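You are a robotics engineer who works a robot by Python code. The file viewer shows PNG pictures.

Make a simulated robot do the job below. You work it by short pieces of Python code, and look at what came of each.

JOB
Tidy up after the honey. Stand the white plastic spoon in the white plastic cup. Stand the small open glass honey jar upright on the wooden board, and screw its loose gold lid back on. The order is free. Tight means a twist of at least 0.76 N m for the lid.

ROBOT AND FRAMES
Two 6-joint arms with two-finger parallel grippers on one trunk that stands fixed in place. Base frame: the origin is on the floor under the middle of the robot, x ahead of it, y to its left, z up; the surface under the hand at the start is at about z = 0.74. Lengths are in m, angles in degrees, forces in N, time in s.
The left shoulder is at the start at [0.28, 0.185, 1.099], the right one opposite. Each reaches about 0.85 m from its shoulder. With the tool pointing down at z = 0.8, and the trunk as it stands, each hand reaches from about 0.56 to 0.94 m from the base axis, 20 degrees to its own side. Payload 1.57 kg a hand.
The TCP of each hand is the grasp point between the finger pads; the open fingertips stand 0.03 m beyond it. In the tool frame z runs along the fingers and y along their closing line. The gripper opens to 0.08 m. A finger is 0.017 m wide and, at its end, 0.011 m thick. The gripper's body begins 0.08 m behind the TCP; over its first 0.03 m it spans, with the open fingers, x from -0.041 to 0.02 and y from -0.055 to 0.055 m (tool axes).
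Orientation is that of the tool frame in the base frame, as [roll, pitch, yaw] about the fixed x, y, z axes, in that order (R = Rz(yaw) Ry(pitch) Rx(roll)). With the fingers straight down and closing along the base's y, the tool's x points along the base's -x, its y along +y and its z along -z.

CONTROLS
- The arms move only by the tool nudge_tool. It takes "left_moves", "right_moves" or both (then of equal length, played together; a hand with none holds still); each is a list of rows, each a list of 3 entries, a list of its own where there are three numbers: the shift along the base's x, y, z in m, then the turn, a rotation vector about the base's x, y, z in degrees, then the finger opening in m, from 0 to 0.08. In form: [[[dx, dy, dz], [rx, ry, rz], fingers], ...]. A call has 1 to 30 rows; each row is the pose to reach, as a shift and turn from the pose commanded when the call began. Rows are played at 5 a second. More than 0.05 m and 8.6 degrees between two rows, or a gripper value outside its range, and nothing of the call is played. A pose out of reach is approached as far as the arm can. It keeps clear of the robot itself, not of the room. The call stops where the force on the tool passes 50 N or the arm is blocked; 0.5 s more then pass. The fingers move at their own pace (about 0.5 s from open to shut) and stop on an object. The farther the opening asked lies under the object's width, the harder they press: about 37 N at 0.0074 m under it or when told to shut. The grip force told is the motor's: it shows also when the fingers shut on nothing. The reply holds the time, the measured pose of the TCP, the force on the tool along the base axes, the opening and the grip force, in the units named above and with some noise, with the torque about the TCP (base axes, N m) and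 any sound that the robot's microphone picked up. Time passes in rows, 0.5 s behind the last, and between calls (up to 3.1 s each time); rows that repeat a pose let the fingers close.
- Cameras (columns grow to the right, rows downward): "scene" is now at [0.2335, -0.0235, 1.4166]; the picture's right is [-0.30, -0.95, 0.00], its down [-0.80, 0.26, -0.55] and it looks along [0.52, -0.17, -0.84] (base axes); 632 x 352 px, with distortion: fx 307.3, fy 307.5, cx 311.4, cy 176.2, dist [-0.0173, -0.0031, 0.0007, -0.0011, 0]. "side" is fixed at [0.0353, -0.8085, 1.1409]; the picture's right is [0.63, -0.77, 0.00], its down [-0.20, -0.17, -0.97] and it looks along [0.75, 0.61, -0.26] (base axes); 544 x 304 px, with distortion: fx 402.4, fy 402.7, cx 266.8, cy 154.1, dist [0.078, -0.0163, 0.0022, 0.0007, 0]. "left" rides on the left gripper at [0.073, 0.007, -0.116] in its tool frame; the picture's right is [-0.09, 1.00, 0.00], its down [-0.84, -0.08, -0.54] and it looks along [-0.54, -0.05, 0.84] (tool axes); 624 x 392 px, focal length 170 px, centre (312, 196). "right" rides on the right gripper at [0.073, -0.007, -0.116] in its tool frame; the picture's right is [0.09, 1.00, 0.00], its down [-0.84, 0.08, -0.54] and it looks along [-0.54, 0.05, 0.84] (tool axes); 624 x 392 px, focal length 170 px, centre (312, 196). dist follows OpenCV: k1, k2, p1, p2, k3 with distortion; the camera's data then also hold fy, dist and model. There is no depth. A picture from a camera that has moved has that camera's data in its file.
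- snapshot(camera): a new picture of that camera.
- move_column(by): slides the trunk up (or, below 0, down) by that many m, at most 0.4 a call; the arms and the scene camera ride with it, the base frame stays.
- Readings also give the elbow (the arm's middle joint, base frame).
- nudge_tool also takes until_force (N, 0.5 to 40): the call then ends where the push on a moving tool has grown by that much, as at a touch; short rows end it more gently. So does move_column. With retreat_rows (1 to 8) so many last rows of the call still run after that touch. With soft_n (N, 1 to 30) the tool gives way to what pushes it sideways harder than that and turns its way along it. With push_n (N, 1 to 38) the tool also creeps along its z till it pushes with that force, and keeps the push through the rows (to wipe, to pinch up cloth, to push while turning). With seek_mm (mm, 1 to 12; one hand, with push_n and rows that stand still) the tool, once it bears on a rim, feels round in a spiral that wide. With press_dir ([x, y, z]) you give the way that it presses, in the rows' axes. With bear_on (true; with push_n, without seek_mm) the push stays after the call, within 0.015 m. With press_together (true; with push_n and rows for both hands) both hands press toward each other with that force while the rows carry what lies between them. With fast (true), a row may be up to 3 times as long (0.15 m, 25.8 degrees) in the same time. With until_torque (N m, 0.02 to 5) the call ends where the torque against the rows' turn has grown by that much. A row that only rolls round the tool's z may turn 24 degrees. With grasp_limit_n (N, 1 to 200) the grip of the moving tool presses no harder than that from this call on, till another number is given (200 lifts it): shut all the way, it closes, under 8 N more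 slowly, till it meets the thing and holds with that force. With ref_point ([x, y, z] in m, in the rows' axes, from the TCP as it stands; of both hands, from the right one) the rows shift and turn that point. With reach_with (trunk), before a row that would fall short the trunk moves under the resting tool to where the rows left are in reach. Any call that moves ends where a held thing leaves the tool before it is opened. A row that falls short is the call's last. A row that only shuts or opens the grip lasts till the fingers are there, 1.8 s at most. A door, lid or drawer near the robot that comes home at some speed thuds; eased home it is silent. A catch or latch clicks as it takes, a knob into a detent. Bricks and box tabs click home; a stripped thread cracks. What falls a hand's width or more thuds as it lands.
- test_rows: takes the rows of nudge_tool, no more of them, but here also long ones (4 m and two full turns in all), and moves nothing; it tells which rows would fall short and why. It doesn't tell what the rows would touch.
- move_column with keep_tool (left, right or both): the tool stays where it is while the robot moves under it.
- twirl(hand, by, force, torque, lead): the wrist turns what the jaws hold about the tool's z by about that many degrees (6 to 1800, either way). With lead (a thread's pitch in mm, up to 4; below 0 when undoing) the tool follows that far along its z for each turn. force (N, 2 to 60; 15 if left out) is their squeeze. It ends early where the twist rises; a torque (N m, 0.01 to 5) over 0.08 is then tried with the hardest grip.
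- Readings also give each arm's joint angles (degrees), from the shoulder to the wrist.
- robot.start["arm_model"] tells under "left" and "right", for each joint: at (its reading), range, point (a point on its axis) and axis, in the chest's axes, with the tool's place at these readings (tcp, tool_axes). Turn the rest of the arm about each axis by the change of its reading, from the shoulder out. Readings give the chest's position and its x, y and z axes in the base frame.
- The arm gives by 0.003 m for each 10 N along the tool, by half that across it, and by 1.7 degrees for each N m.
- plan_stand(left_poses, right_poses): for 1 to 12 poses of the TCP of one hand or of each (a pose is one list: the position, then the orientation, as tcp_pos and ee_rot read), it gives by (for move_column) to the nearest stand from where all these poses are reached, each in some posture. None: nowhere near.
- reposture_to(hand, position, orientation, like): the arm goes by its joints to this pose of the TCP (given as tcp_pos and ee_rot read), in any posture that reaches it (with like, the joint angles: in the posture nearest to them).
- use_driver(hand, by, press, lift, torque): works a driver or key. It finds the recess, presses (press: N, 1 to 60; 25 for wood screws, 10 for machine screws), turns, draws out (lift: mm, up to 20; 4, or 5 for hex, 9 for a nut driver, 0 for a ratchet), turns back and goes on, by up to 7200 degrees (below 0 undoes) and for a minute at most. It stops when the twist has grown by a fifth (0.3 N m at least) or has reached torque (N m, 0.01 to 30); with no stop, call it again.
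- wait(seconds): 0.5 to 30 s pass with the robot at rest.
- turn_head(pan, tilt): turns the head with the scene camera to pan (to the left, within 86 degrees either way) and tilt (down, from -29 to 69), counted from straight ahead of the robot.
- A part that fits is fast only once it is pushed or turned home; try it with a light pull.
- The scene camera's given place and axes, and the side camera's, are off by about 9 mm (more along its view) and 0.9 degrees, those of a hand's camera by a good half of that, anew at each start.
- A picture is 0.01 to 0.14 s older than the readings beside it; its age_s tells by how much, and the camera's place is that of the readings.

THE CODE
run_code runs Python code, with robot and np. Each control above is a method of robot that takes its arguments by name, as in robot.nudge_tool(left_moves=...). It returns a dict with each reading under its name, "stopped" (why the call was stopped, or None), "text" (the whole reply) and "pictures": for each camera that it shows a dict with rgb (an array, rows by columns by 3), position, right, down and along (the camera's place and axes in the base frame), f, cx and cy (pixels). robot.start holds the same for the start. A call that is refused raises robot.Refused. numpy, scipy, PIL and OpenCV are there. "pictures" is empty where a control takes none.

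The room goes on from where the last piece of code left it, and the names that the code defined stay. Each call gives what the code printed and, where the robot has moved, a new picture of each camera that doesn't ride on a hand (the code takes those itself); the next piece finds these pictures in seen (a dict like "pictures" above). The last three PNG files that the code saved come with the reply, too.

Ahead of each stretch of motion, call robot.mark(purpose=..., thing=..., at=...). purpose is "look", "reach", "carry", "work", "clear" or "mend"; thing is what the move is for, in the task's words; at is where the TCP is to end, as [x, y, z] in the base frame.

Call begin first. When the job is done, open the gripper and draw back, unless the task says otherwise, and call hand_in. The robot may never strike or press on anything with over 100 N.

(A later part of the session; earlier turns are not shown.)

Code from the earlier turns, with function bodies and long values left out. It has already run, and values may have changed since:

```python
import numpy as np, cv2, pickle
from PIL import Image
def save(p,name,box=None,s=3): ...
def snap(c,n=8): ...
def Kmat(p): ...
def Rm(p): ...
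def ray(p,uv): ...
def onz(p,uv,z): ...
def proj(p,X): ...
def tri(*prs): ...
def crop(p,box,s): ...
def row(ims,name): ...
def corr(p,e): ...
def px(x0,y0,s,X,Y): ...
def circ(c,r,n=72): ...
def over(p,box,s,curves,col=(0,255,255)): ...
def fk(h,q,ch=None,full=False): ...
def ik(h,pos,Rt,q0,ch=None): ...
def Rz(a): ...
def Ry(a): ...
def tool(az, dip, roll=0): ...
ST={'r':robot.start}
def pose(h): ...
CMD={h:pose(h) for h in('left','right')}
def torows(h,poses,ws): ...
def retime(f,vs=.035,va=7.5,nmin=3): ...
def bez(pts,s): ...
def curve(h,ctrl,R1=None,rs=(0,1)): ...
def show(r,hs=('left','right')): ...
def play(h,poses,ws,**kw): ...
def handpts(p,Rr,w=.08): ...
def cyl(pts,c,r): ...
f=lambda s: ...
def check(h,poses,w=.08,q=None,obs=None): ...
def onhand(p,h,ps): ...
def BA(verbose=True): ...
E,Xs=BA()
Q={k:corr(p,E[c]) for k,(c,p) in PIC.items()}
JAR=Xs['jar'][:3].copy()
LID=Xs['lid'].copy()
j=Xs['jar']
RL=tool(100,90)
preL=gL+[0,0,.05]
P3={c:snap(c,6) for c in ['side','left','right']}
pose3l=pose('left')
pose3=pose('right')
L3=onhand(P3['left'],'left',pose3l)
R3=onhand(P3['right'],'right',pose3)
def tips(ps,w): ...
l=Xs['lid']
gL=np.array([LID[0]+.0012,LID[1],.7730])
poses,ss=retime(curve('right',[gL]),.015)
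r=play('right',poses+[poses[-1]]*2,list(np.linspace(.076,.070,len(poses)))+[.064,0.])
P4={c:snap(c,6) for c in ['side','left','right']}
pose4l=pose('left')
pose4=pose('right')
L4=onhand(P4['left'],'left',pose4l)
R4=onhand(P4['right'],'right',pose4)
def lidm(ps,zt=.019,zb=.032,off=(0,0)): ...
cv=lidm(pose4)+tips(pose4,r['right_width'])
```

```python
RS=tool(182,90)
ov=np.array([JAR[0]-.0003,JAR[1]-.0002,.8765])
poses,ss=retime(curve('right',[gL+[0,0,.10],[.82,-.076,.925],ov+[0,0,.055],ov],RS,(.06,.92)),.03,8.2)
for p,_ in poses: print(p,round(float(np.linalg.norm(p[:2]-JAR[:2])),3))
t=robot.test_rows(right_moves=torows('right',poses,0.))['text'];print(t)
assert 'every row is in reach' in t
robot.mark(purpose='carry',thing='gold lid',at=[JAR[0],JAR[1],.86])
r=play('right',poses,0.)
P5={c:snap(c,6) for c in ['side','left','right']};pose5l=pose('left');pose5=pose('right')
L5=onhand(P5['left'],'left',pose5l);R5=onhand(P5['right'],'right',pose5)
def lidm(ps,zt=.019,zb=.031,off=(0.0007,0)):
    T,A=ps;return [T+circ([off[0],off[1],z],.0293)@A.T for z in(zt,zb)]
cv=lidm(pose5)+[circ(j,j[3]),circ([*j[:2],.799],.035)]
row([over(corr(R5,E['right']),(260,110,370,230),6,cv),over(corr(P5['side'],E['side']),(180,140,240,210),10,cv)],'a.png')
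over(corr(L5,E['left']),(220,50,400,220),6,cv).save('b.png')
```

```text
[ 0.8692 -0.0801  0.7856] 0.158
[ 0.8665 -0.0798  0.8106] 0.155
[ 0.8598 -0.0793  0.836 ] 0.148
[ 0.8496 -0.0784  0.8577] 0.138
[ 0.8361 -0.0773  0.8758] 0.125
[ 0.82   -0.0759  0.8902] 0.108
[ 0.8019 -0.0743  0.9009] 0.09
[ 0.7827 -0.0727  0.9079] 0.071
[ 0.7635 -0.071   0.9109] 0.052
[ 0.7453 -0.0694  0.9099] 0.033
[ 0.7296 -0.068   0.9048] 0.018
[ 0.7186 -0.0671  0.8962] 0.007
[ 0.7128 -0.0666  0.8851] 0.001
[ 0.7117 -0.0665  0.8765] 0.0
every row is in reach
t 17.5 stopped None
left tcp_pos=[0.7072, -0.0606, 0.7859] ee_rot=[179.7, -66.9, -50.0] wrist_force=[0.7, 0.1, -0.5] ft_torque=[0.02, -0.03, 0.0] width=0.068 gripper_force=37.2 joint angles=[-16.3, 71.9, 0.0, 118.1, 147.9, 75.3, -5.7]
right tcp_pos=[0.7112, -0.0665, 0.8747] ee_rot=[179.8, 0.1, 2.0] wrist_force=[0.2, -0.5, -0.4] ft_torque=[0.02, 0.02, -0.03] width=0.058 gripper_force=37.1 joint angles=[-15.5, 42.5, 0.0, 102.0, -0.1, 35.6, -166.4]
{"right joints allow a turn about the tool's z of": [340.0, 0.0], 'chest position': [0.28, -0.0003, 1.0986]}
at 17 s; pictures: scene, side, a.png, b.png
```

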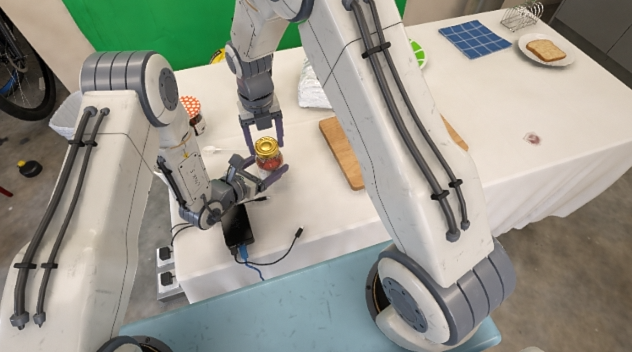

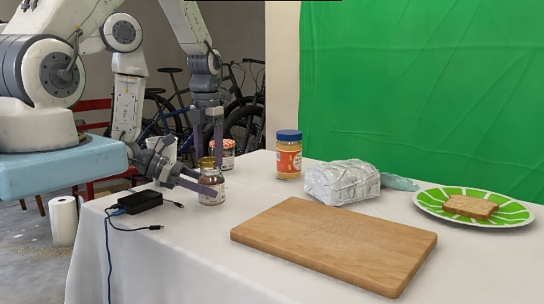

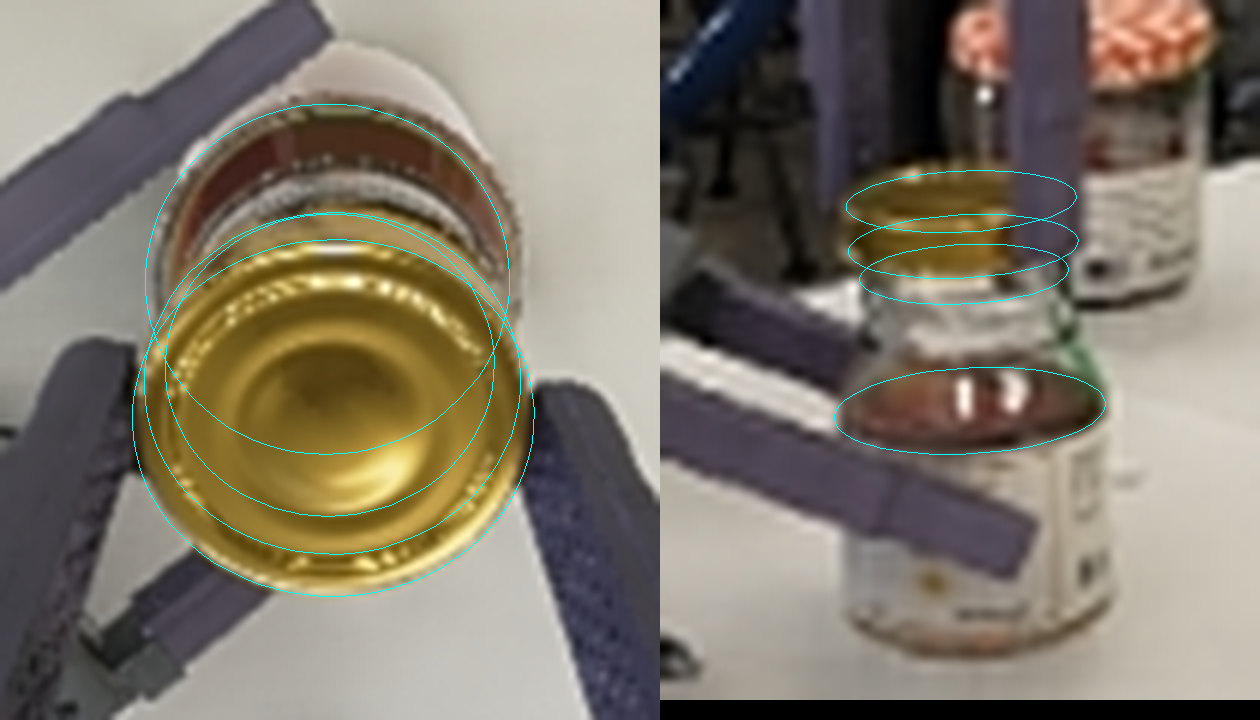

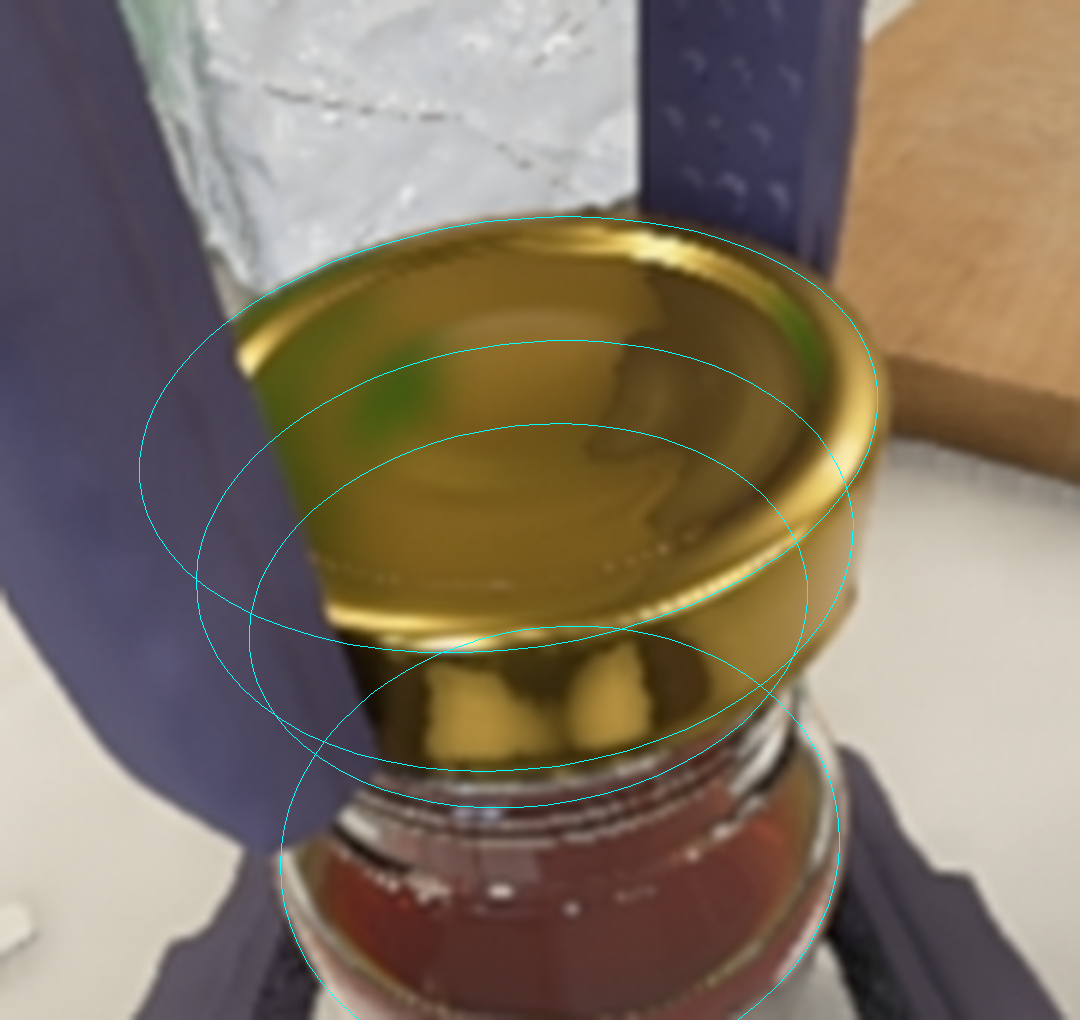

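```python
p0=CMD['right'][0]
poses=[(p0+[.0007,-.0006,-d],RS) for d in (.003,.006,.008,.010,.012,.014,.016,.018,.020,.022)]
robot.mark(purpose='carry',thing='gold lid',at=[.712,-.067,.86])
r=play('right',poses,0.,until_force=4)
print(r['text'])
def lidlook():
    global Pk,Lk,Rk
    Pk={c:snap(c,6) for c in ['side','left','right']}
    Lk=onhand(Pk['left'],'left',pose('left'));Rk=onhand(Pk['right'],'right',pose('right'))
    cv=lidm(pose('right'))+[circ([*j[:2],.799],.035)]
    row([over(corr(Rk,E['right']),(260,110,370,230),6,cv),over(corr(Pk['side'],E['side']),(180,140,240,210),10,[])],'a.png')
    over(corr(Lk,E['left']),(220,70,400,240),6,cv).save('b.png')
    print('fk',fk('right',ST['r']['right_joint angles'])[0])
lidlook()
```

```text
t 19.8 stopped stopped in row 9 (right hand): the force on the tool changed by as much as was asked; the commanded pose now lies on the row's line, as far along as the tool got
left tcp_pos=[0.7067, -0.0604, 0.7854] ee_rot=[180.0, -66.7, -50.2] wrist_force=[-1.5, -0.5, -0.1] ft_torque=[0.05, 0.1, 0.01] width=0.068 gripper_force=36.6 joint angles=[-16.3, 71.9, 0.0, 118.2, 148.0, 75.1, -5.8]
right tcp_pos=[0.7111, -0.0676, 0.8613] ee_rot=[179.8, 0.1, 2.0] wrist_force=[0.1, 0.2, 1.5] ft_torque=[0.0, -0.03, 0.03] width=0.058 gripper_force=37.6 joint angles=[-15.3, 44.5, 0.0, 101.6, -0.2, 33.9, -166.5]
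{"right joints allow a turn about the tool's z of": [340.0, 0.0], 'chest position': [0.2798, -0.0003, 1.0986], 'stopped in row 9 (right hand)': "the force on the tool changed by as much as was asked; the commanded pose now lies on the row's line, as far along as the tool got"}
time: 19.8
left_tcp_pos: [0.7067, -0.0604, 0.7854]
left_ee_rot: [180.0, -66.7, -50.2]
left_wrist_force: [-1.5, -0.5, -0.1]
left_ft_torque: [0.05, 0.1, 0.01]
left_width: 0.068
left_gripper_force: 36.6
left_joint angles: [-16.3, 71.9, 0.0, 118.2, 148.0, 75.1, -5.8]
left_elbow: [0.5896, 0.0935, 1.1679]
right_tcp_pos: [0.7111, -0.0676, 0.8613]
right_ee_rot: [179.8, 0.1, 2.0]
right_wrist_force: [0.1, 0.2, 1.5]
right_ft_torque: [0.0, -0.03, 0.03]
right_width: 0.058
right_gripper_force: 37.6
right_joint angles: [-15.3, 44.5, 0.0, 101.6, -0.2, 33.9, -166.5]
right_elbow: [0.5259, -0.1194, 1.3103]
right joints allow a turn about the tool's z of: [340.0, 0.0]
trunk travel left (down, up): [-0.694, 0.296]
chest position: [0.2798, -0.0003, 1.0986]
chest axes: [[1.0, 0.0, -0.0001], [0.0, 1.0, 0.0], [0.0001, 0.0, 1.0]]
head pan, tilt: [-17.7, 57.0]
stopped in row 9 (right hand): the force on the tool changed by as much as was asked; the commanded pose now lies on the row's line, as far along as the tool got
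fk [ 0.7116 -0.0677  0.8611]
at 20 s; pictures: scene, side, a.png, b.png
```

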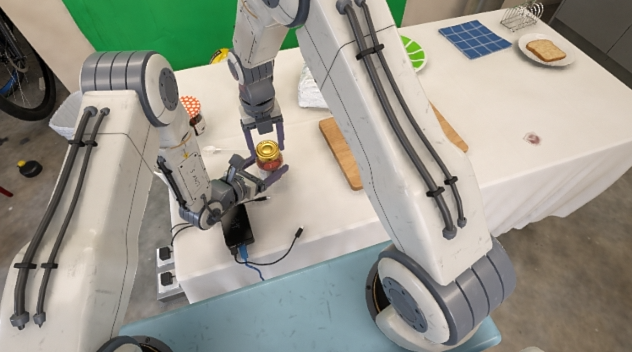

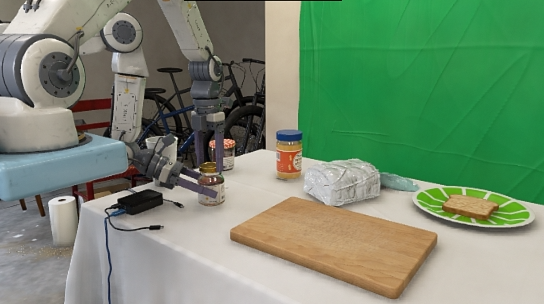

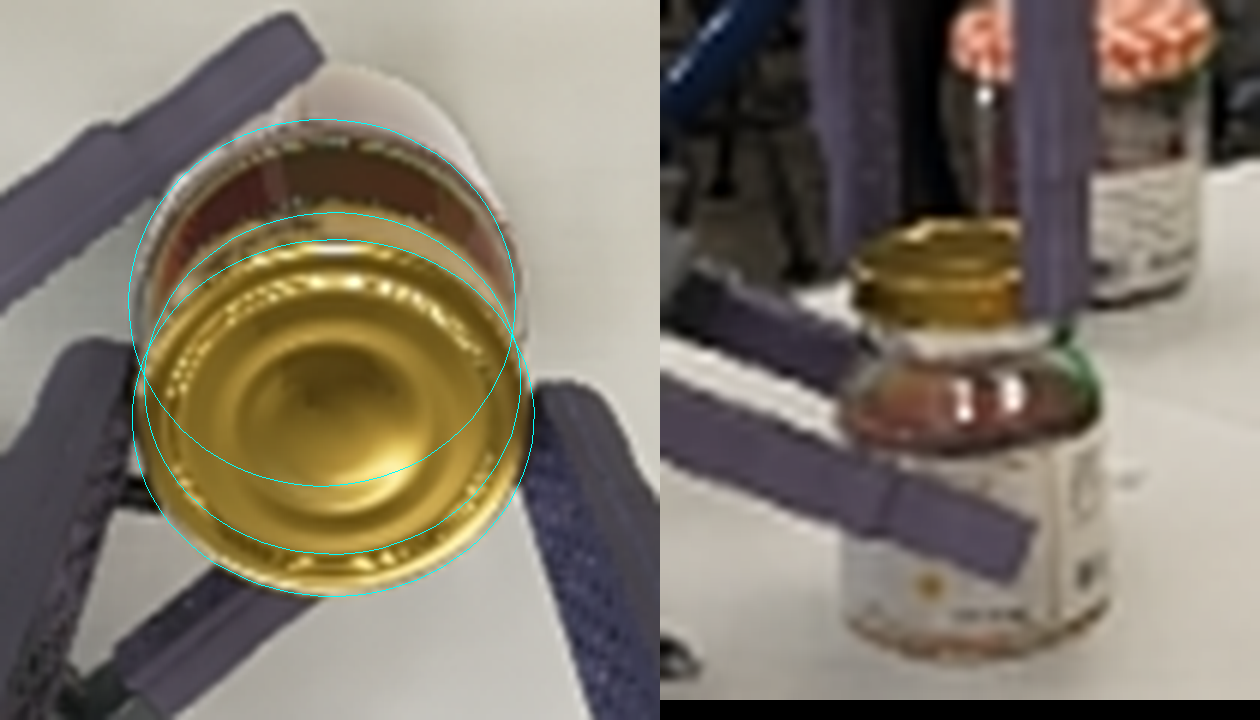

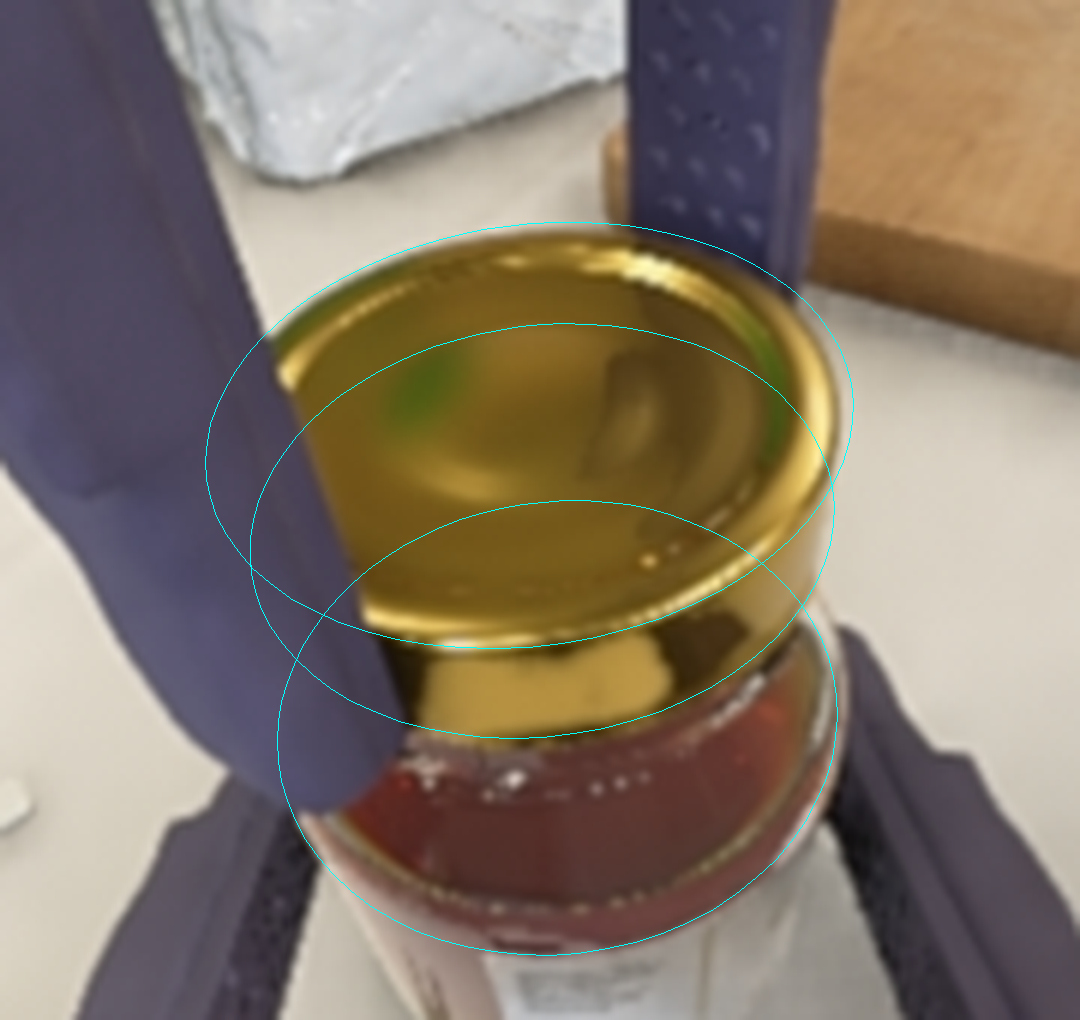

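```python
ang=np.cumsum([6,10]+[14]*14+[12,11,10]+[8]*11)
rows=[[[0,0,0],[0,0,-float(a)],0.] for a in ang]
t=robot.test_rows(right_moves=rows)['text'];print(ang[-1],t)
assert 'every row is in reach' in t
robot.mark(purpose='work',thing='gold lid',at=[.712,-.067,.857])
r=robot.nudge_tool(right_moves=rows,push_n=5,until_torque=.4);ST['r']=r;CMD['right']=pose('right');show(r)
lidlook()
```

```text
333 every row is in reach
t 24.6 stopped stopped in row 22 (right hand): the torque grew by the amount asked; the commanded pose is now the measured one
left tcp_pos=[0.7067, -0.0592, 0.7861] ee_rot=[-179.6, -66.8, -50.0] wrist_force=[-0.5, 0.8, 0.1] ft_torque=[0.15, -0.03, 0.76] width=0.068 gripper_force=36.9 joint angles=[-16.6, 72.0, 0.0, 118.5, 149.0, 75.7, -6.0]
right tcp_pos=[0.7136, -0.0665, 0.8584] ee_rot=[179.7, 0.2, 109.0] wrist_force=[1.9, 1.9, -0.9] ft_torque=[0.1, -0.04, -0.78] width=0.058 gripper_force=37.3 joint angles=[-15.3, 44.8, 0.0, 101.7, -0.4, 33.1, 86.6]
{"right joints allow a turn about the tool's z of": [80.0, -250.0], 'chest position': [0.2798, -0.0002, 1.0985], 'stopped in row 22 (right hand)': 'the torque grew by the amount asked; the commanded pose is now the measured one'}
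fk [ 0.7128 -0.0678  0.8585]
at 25 s; pictures: scene, side, a.png, b.png
```

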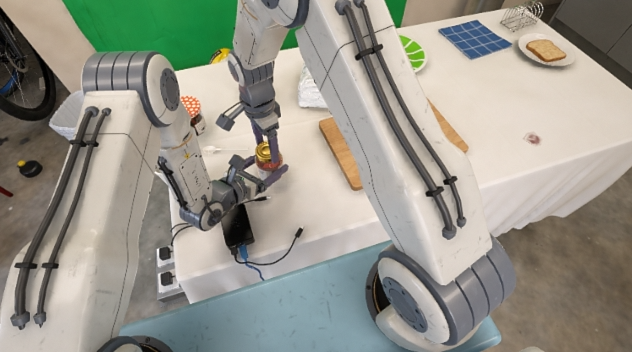

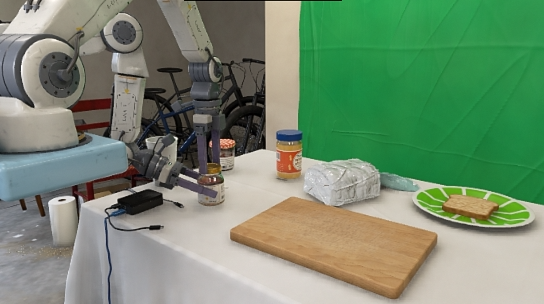

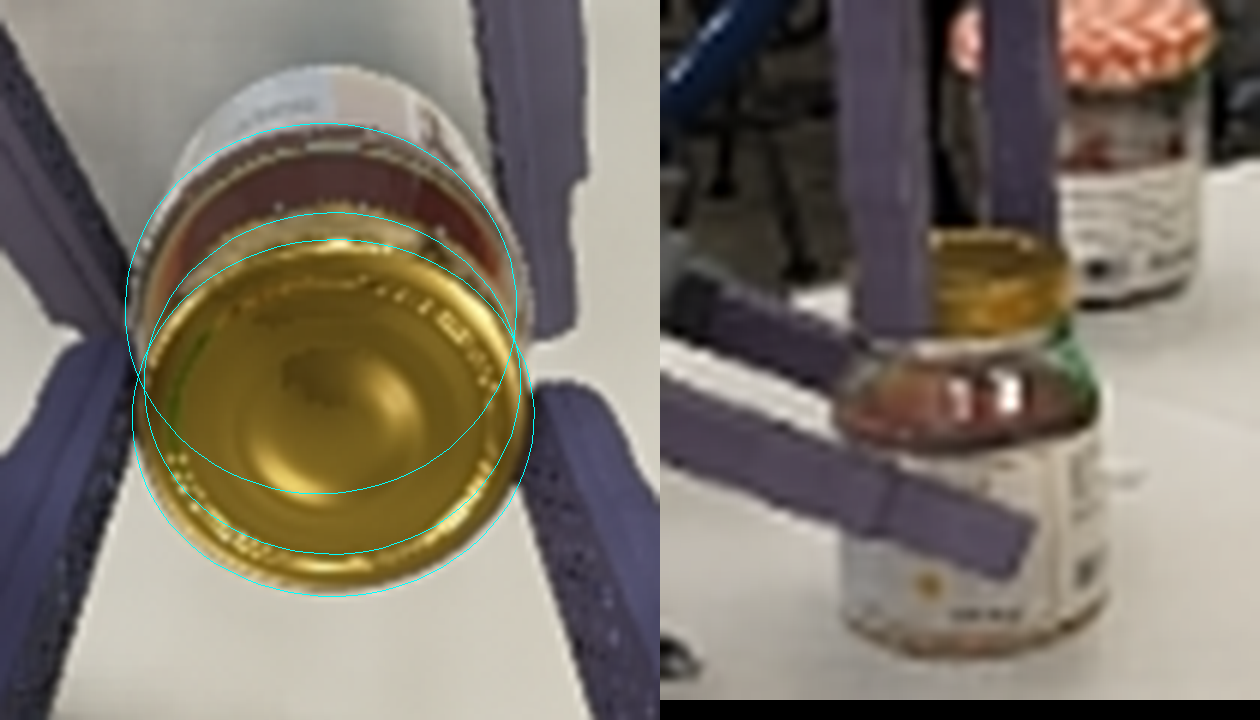

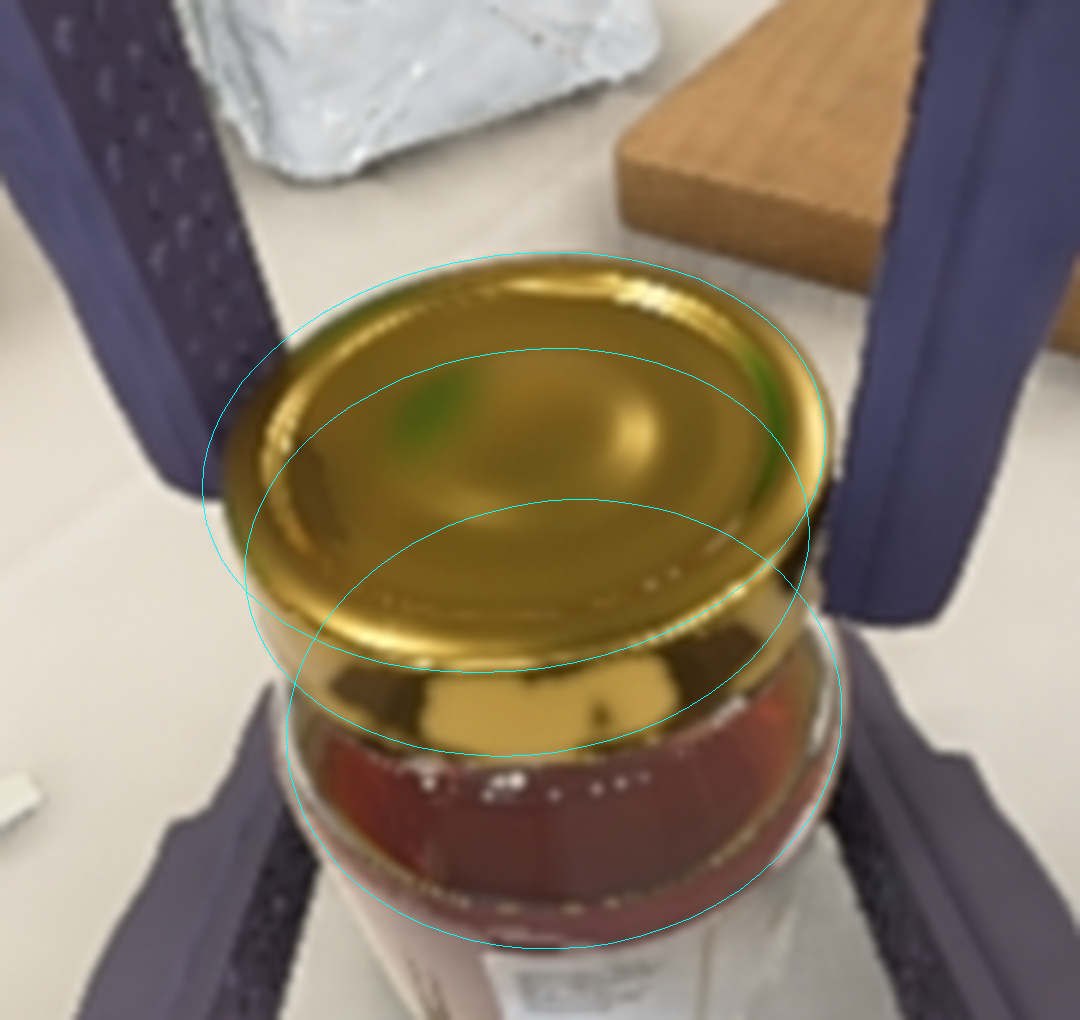

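```python
rows=[[[0,0,0],[0,0,-float(a)],0.] for a in (1.5,3,4.2,5.2,6,6.5,7,7,7)]
robot.mark(purpose='work',thing='gold lid',at=[.712,-.067,.858])
r=robot.nudge_tool(right_moves=rows,until_torque=2.0);ST['r']=r;CMD['right']=pose('right');show(r)
Lprev=Lk
lidlook()
row([crop(Lprev,(260,190,370,270),6),crop(Lk,(260,190,370,270),6)],'c.png')
```

```text
t 26.5 stopped None
left tcp_pos=[0.7076, -0.0602, 0.7854] ee_rot=[179.4, -67.0, -51.9] wrist_force=[0.3, 0.8, 1.0] ft_torque=[-0.05, 0.08, -0.75] width=0.068 gripper_force=36.7 joint angles=[-15.0, 72.1, 0.0, 117.3, 144.5, 74.6, -5.7]
right tcp_pos=[0.7119, -0.0682, 0.8585] ee_rot=[-179.9, 0.3, 105.1] wrist_force=[-1.0, -3.4, 0.4] ft_torque=[-0.08, 0.0, 0.8] width=0.058 gripper_force=37.2 joint angles=[-15.4, 44.9, 0.0, 101.5, -0.8, 33.7, 91.0]
{"right joints allow a turn about the tool's z of": [80.0, -260.0], 'chest position': [0.2797, -0.0004, 1.0987]}
fk [ 0.7116 -0.0682  0.8584]
at 27 s; pictures: scene, side, a.png, b.png, c.png
```

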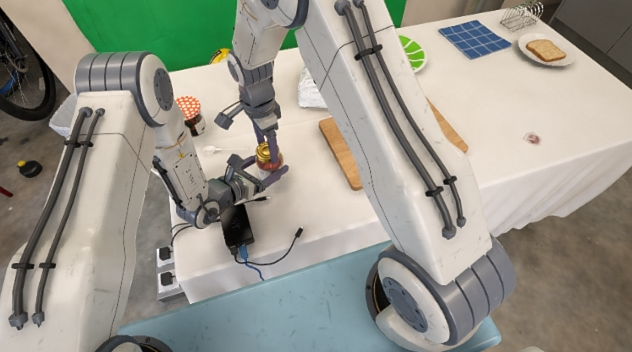

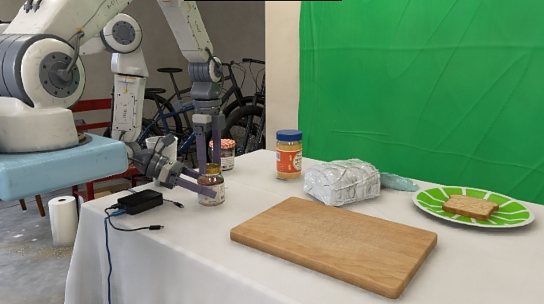

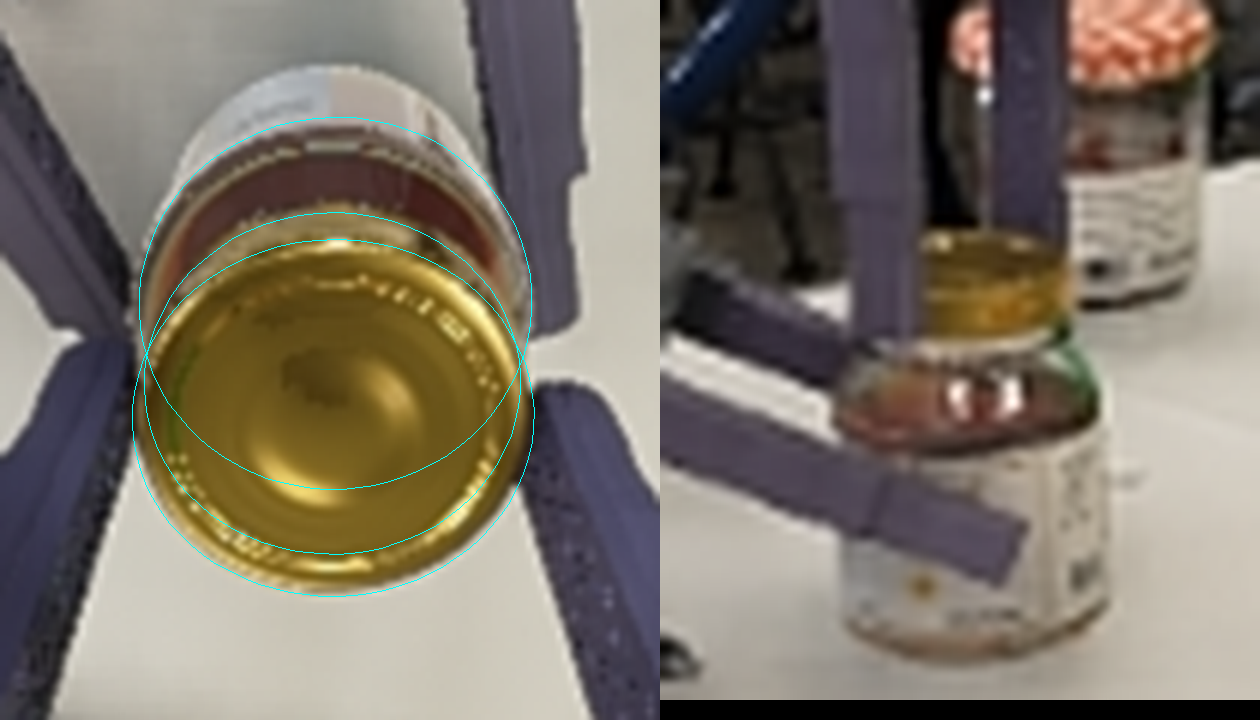

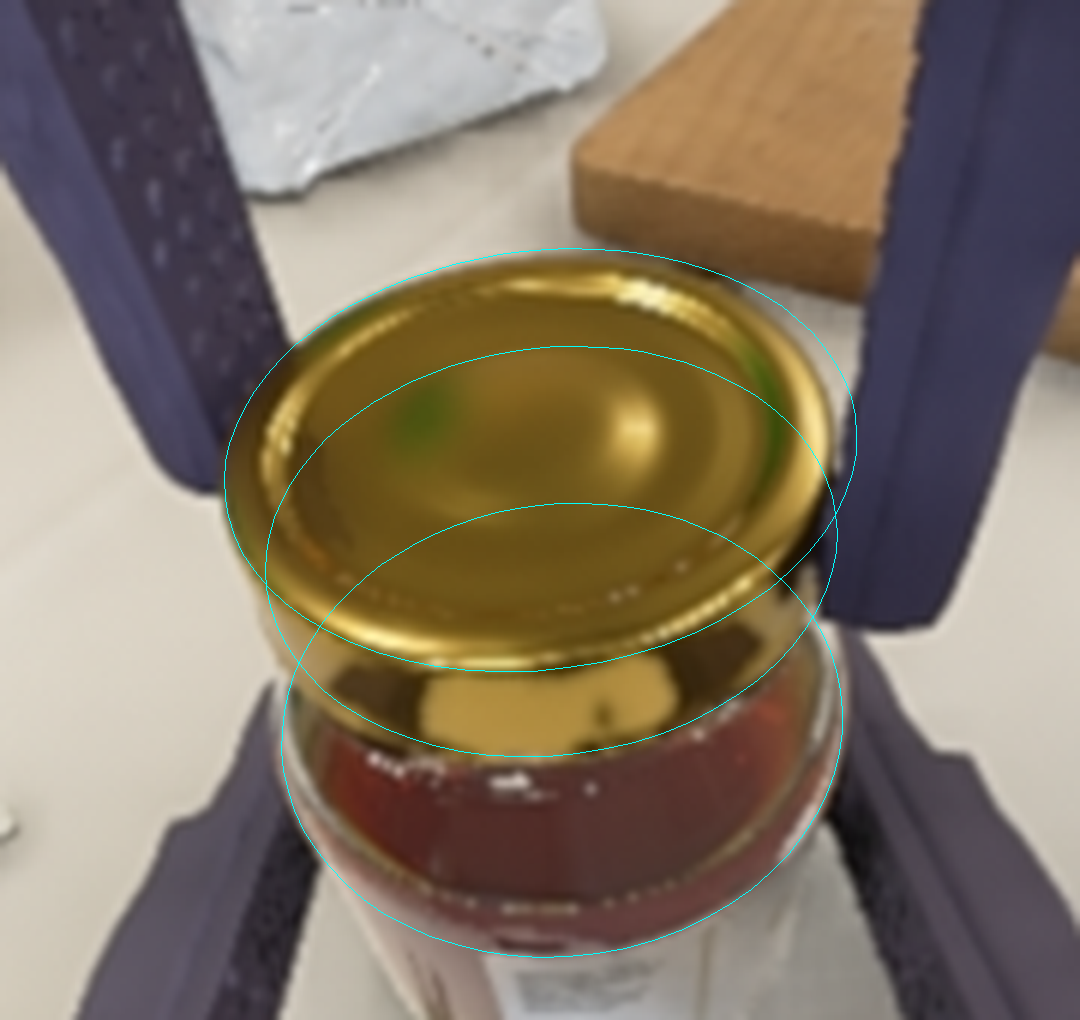

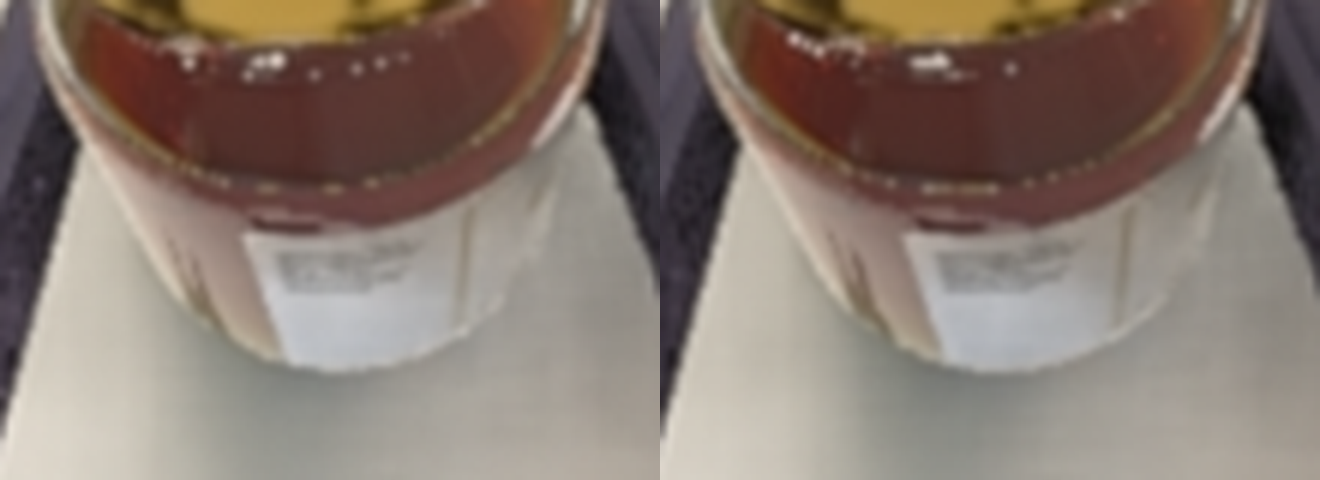

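```python
rows=[[[0,0,0],[0,0,-float(a)],0.] for a in (.7,1.3,1.8,2.2,2.2,2.2)]
robot.mark(purpose='work',thing='gold lid',at=[.712,-.067,.858])
r=robot.nudge_tool(right_moves=rows,until_torque=.7);ST['r']=r;CMD['right']=pose('right');show(r)
Lprev=Lk;Rprev=Rk
lidlook()
row([crop(Lprev,(260,190,370,270),4),crop(Lk,(260,190,370,270),4),crop(Rprev,(290,115,345,160),6),crop(Rk,(290,115,345,160),6)],'c.png')
```

```text
t 27.8 stopped None
left tcp_pos=[0.7076, -0.0601, 0.7854] ee_rot=[179.3, -67.0, -51.9] wrist_force=[1.1, 0.8, 0.7] ft_torque=[-0.14, 0.08, -0.88] width=0.0679 gripper_force=36.9 joint angles=[-14.9, 72.1, 0.0, 117.2, 144.2, 74.5, -5.6]
right tcp_pos=[0.7119, -0.068, 0.8585] ee_rot=[-180.0, 0.6, 103.0] wrist_force=[-1.1, -3.3, 1.2] ft_torque=[-0.05, 0.0, 0.9] width=0.058 gripper_force=37.3 joint angles=[-15.4, 45.0, 0.0, 101.4, -0.8, 33.8, 93.1]
{"right joints allow a turn about the tool's z of": [70.0, -260.0], 'chest position': [0.2798, -0.0004, 1.0986]}
fk [ 0.7116 -0.0682  0.8579]
at 28 s; pictures: scene, side, a.png, b.png, c.png
```

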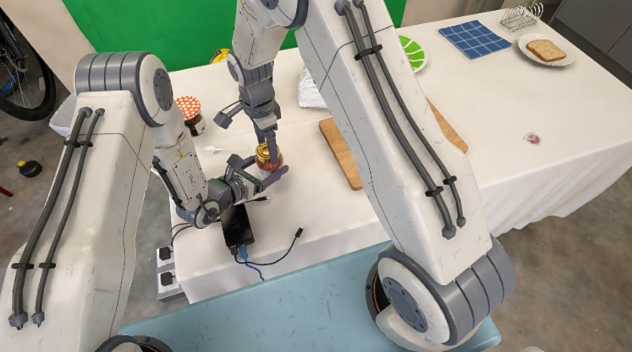

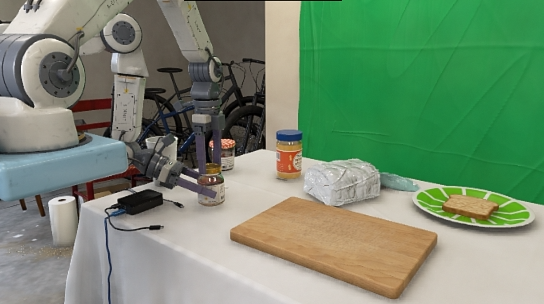

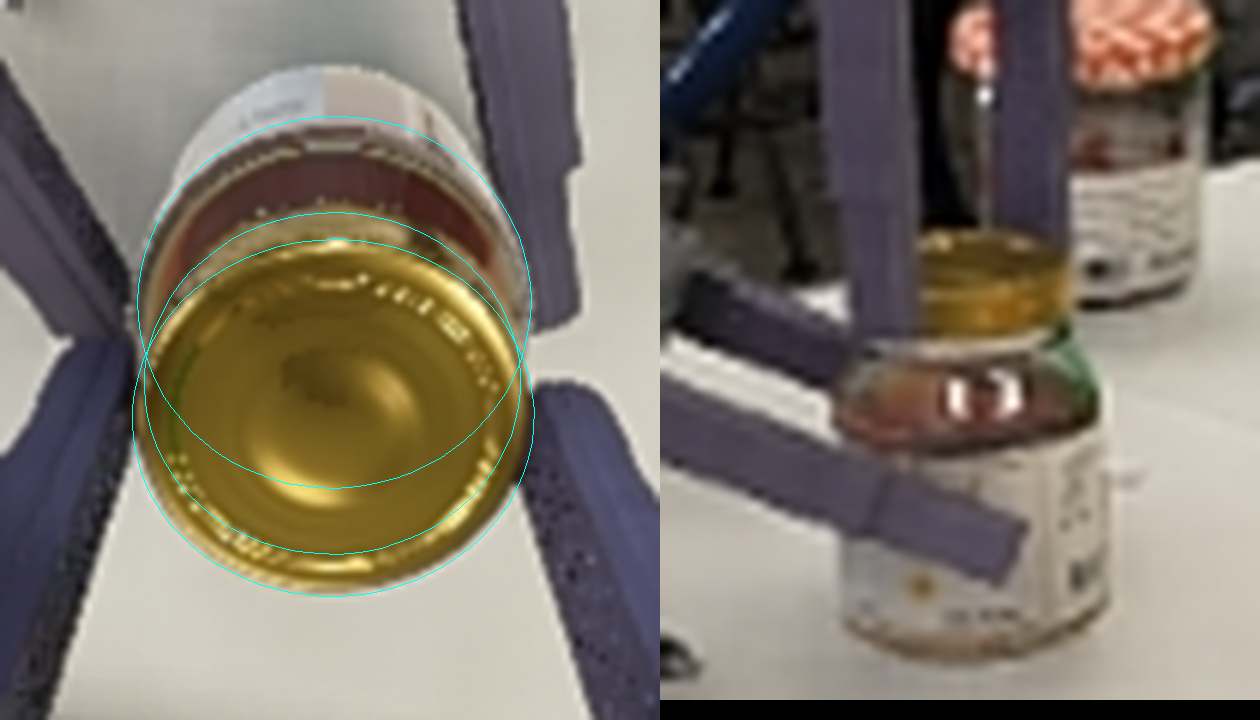

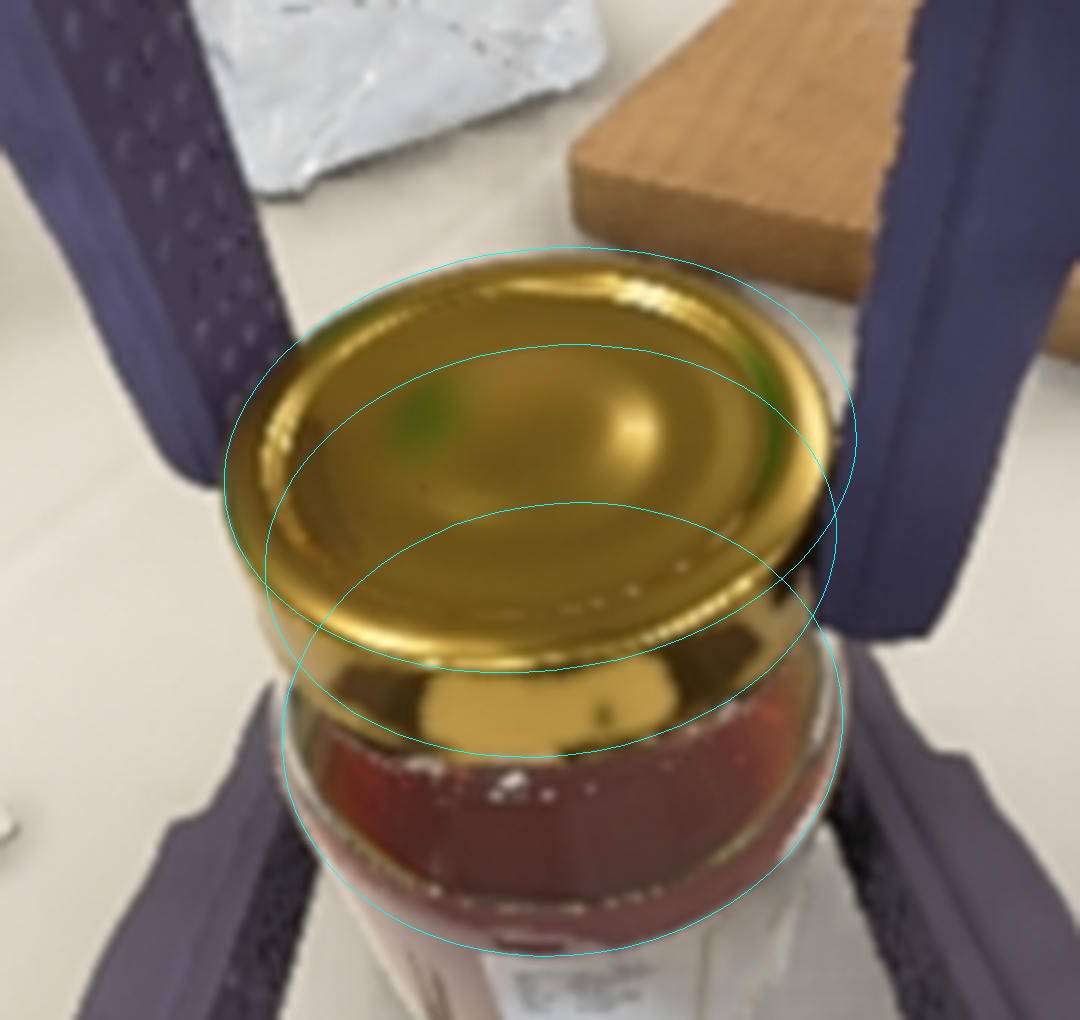

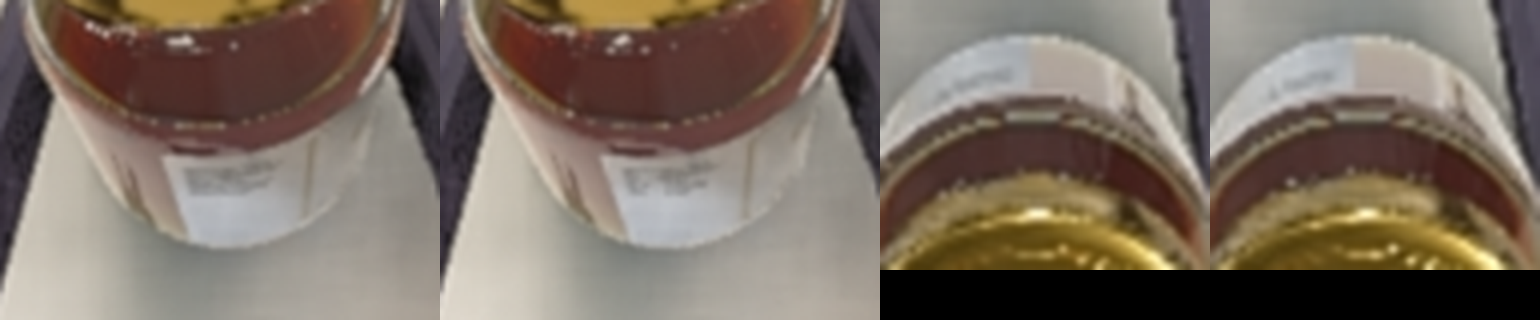

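```python
rows=[[[0,0,0],[0,0,-float(a)],0.] for a in (1,1.9,2.6,3,3,3)]
r=robot.nudge_tool(right_moves=rows,until_torque=.6);ST['r']=r;CMD['right']=pose('right');show(r)
Lprev=Lk;Rprev=Rk
lidlook()
row([crop(Lprev,(260,190,370,270),4),crop(Lk,(260,190,370,270),4),crop(Rprev,(290,115,345,160),6),crop(Rk,(290,115,345,160),6)],'c.png')
def enh(p,box,s,g=4):
    im=p['rgb'][box[1]:box[3],box[0]:box[2]].mean(2); im=np.clip((im-np.median(im))*g+128,0,255).astype(np.uint8)
    return Image.fromarray(im).resize((im.shape[1]*s,im.shape[0]*s),Image.BICUBIC).convert('RGB')
row([enh(R3,(285,195,350,268),10),enh(L3,(90,185,240,295),6)],'b.png')
```

```text
t 29.1 stopped None
left tcp_pos=[0.7078, -0.0601, 0.7854] ee_rot=[179.3, -67.0, -52.1] wrist_force=[2.0, 0.9, 0.3] ft_torque=[-0.07, 0.12, -0.97] width=0.0677 gripper_force=35.9 joint angles=[-14.9, 72.1, 0.0, 117.2, 144.1, 74.4, -5.6]
right tcp_pos=[0.7112, -0.0664, 0.8589] ee_rot=[-179.9, 0.6, 100.1] wrist_force=[-3.2, -2.1, 1.1] ft_torque=[-0.02, 0.11, 0.98] width=0.058 gripper_force=37.2 joint angles=[-15.6, 45.0, 0.0, 101.2, -1.0, 34.1, 96.2]
{"right joints allow a turn about the tool's z of": [70.0, -270.0], 'chest position': [0.2797, -0.0004, 1.0987]}
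fk [ 0.7117 -0.0671  0.8586]
at 29 s; pictures: scene, side, a.png, c.png, b.png
```

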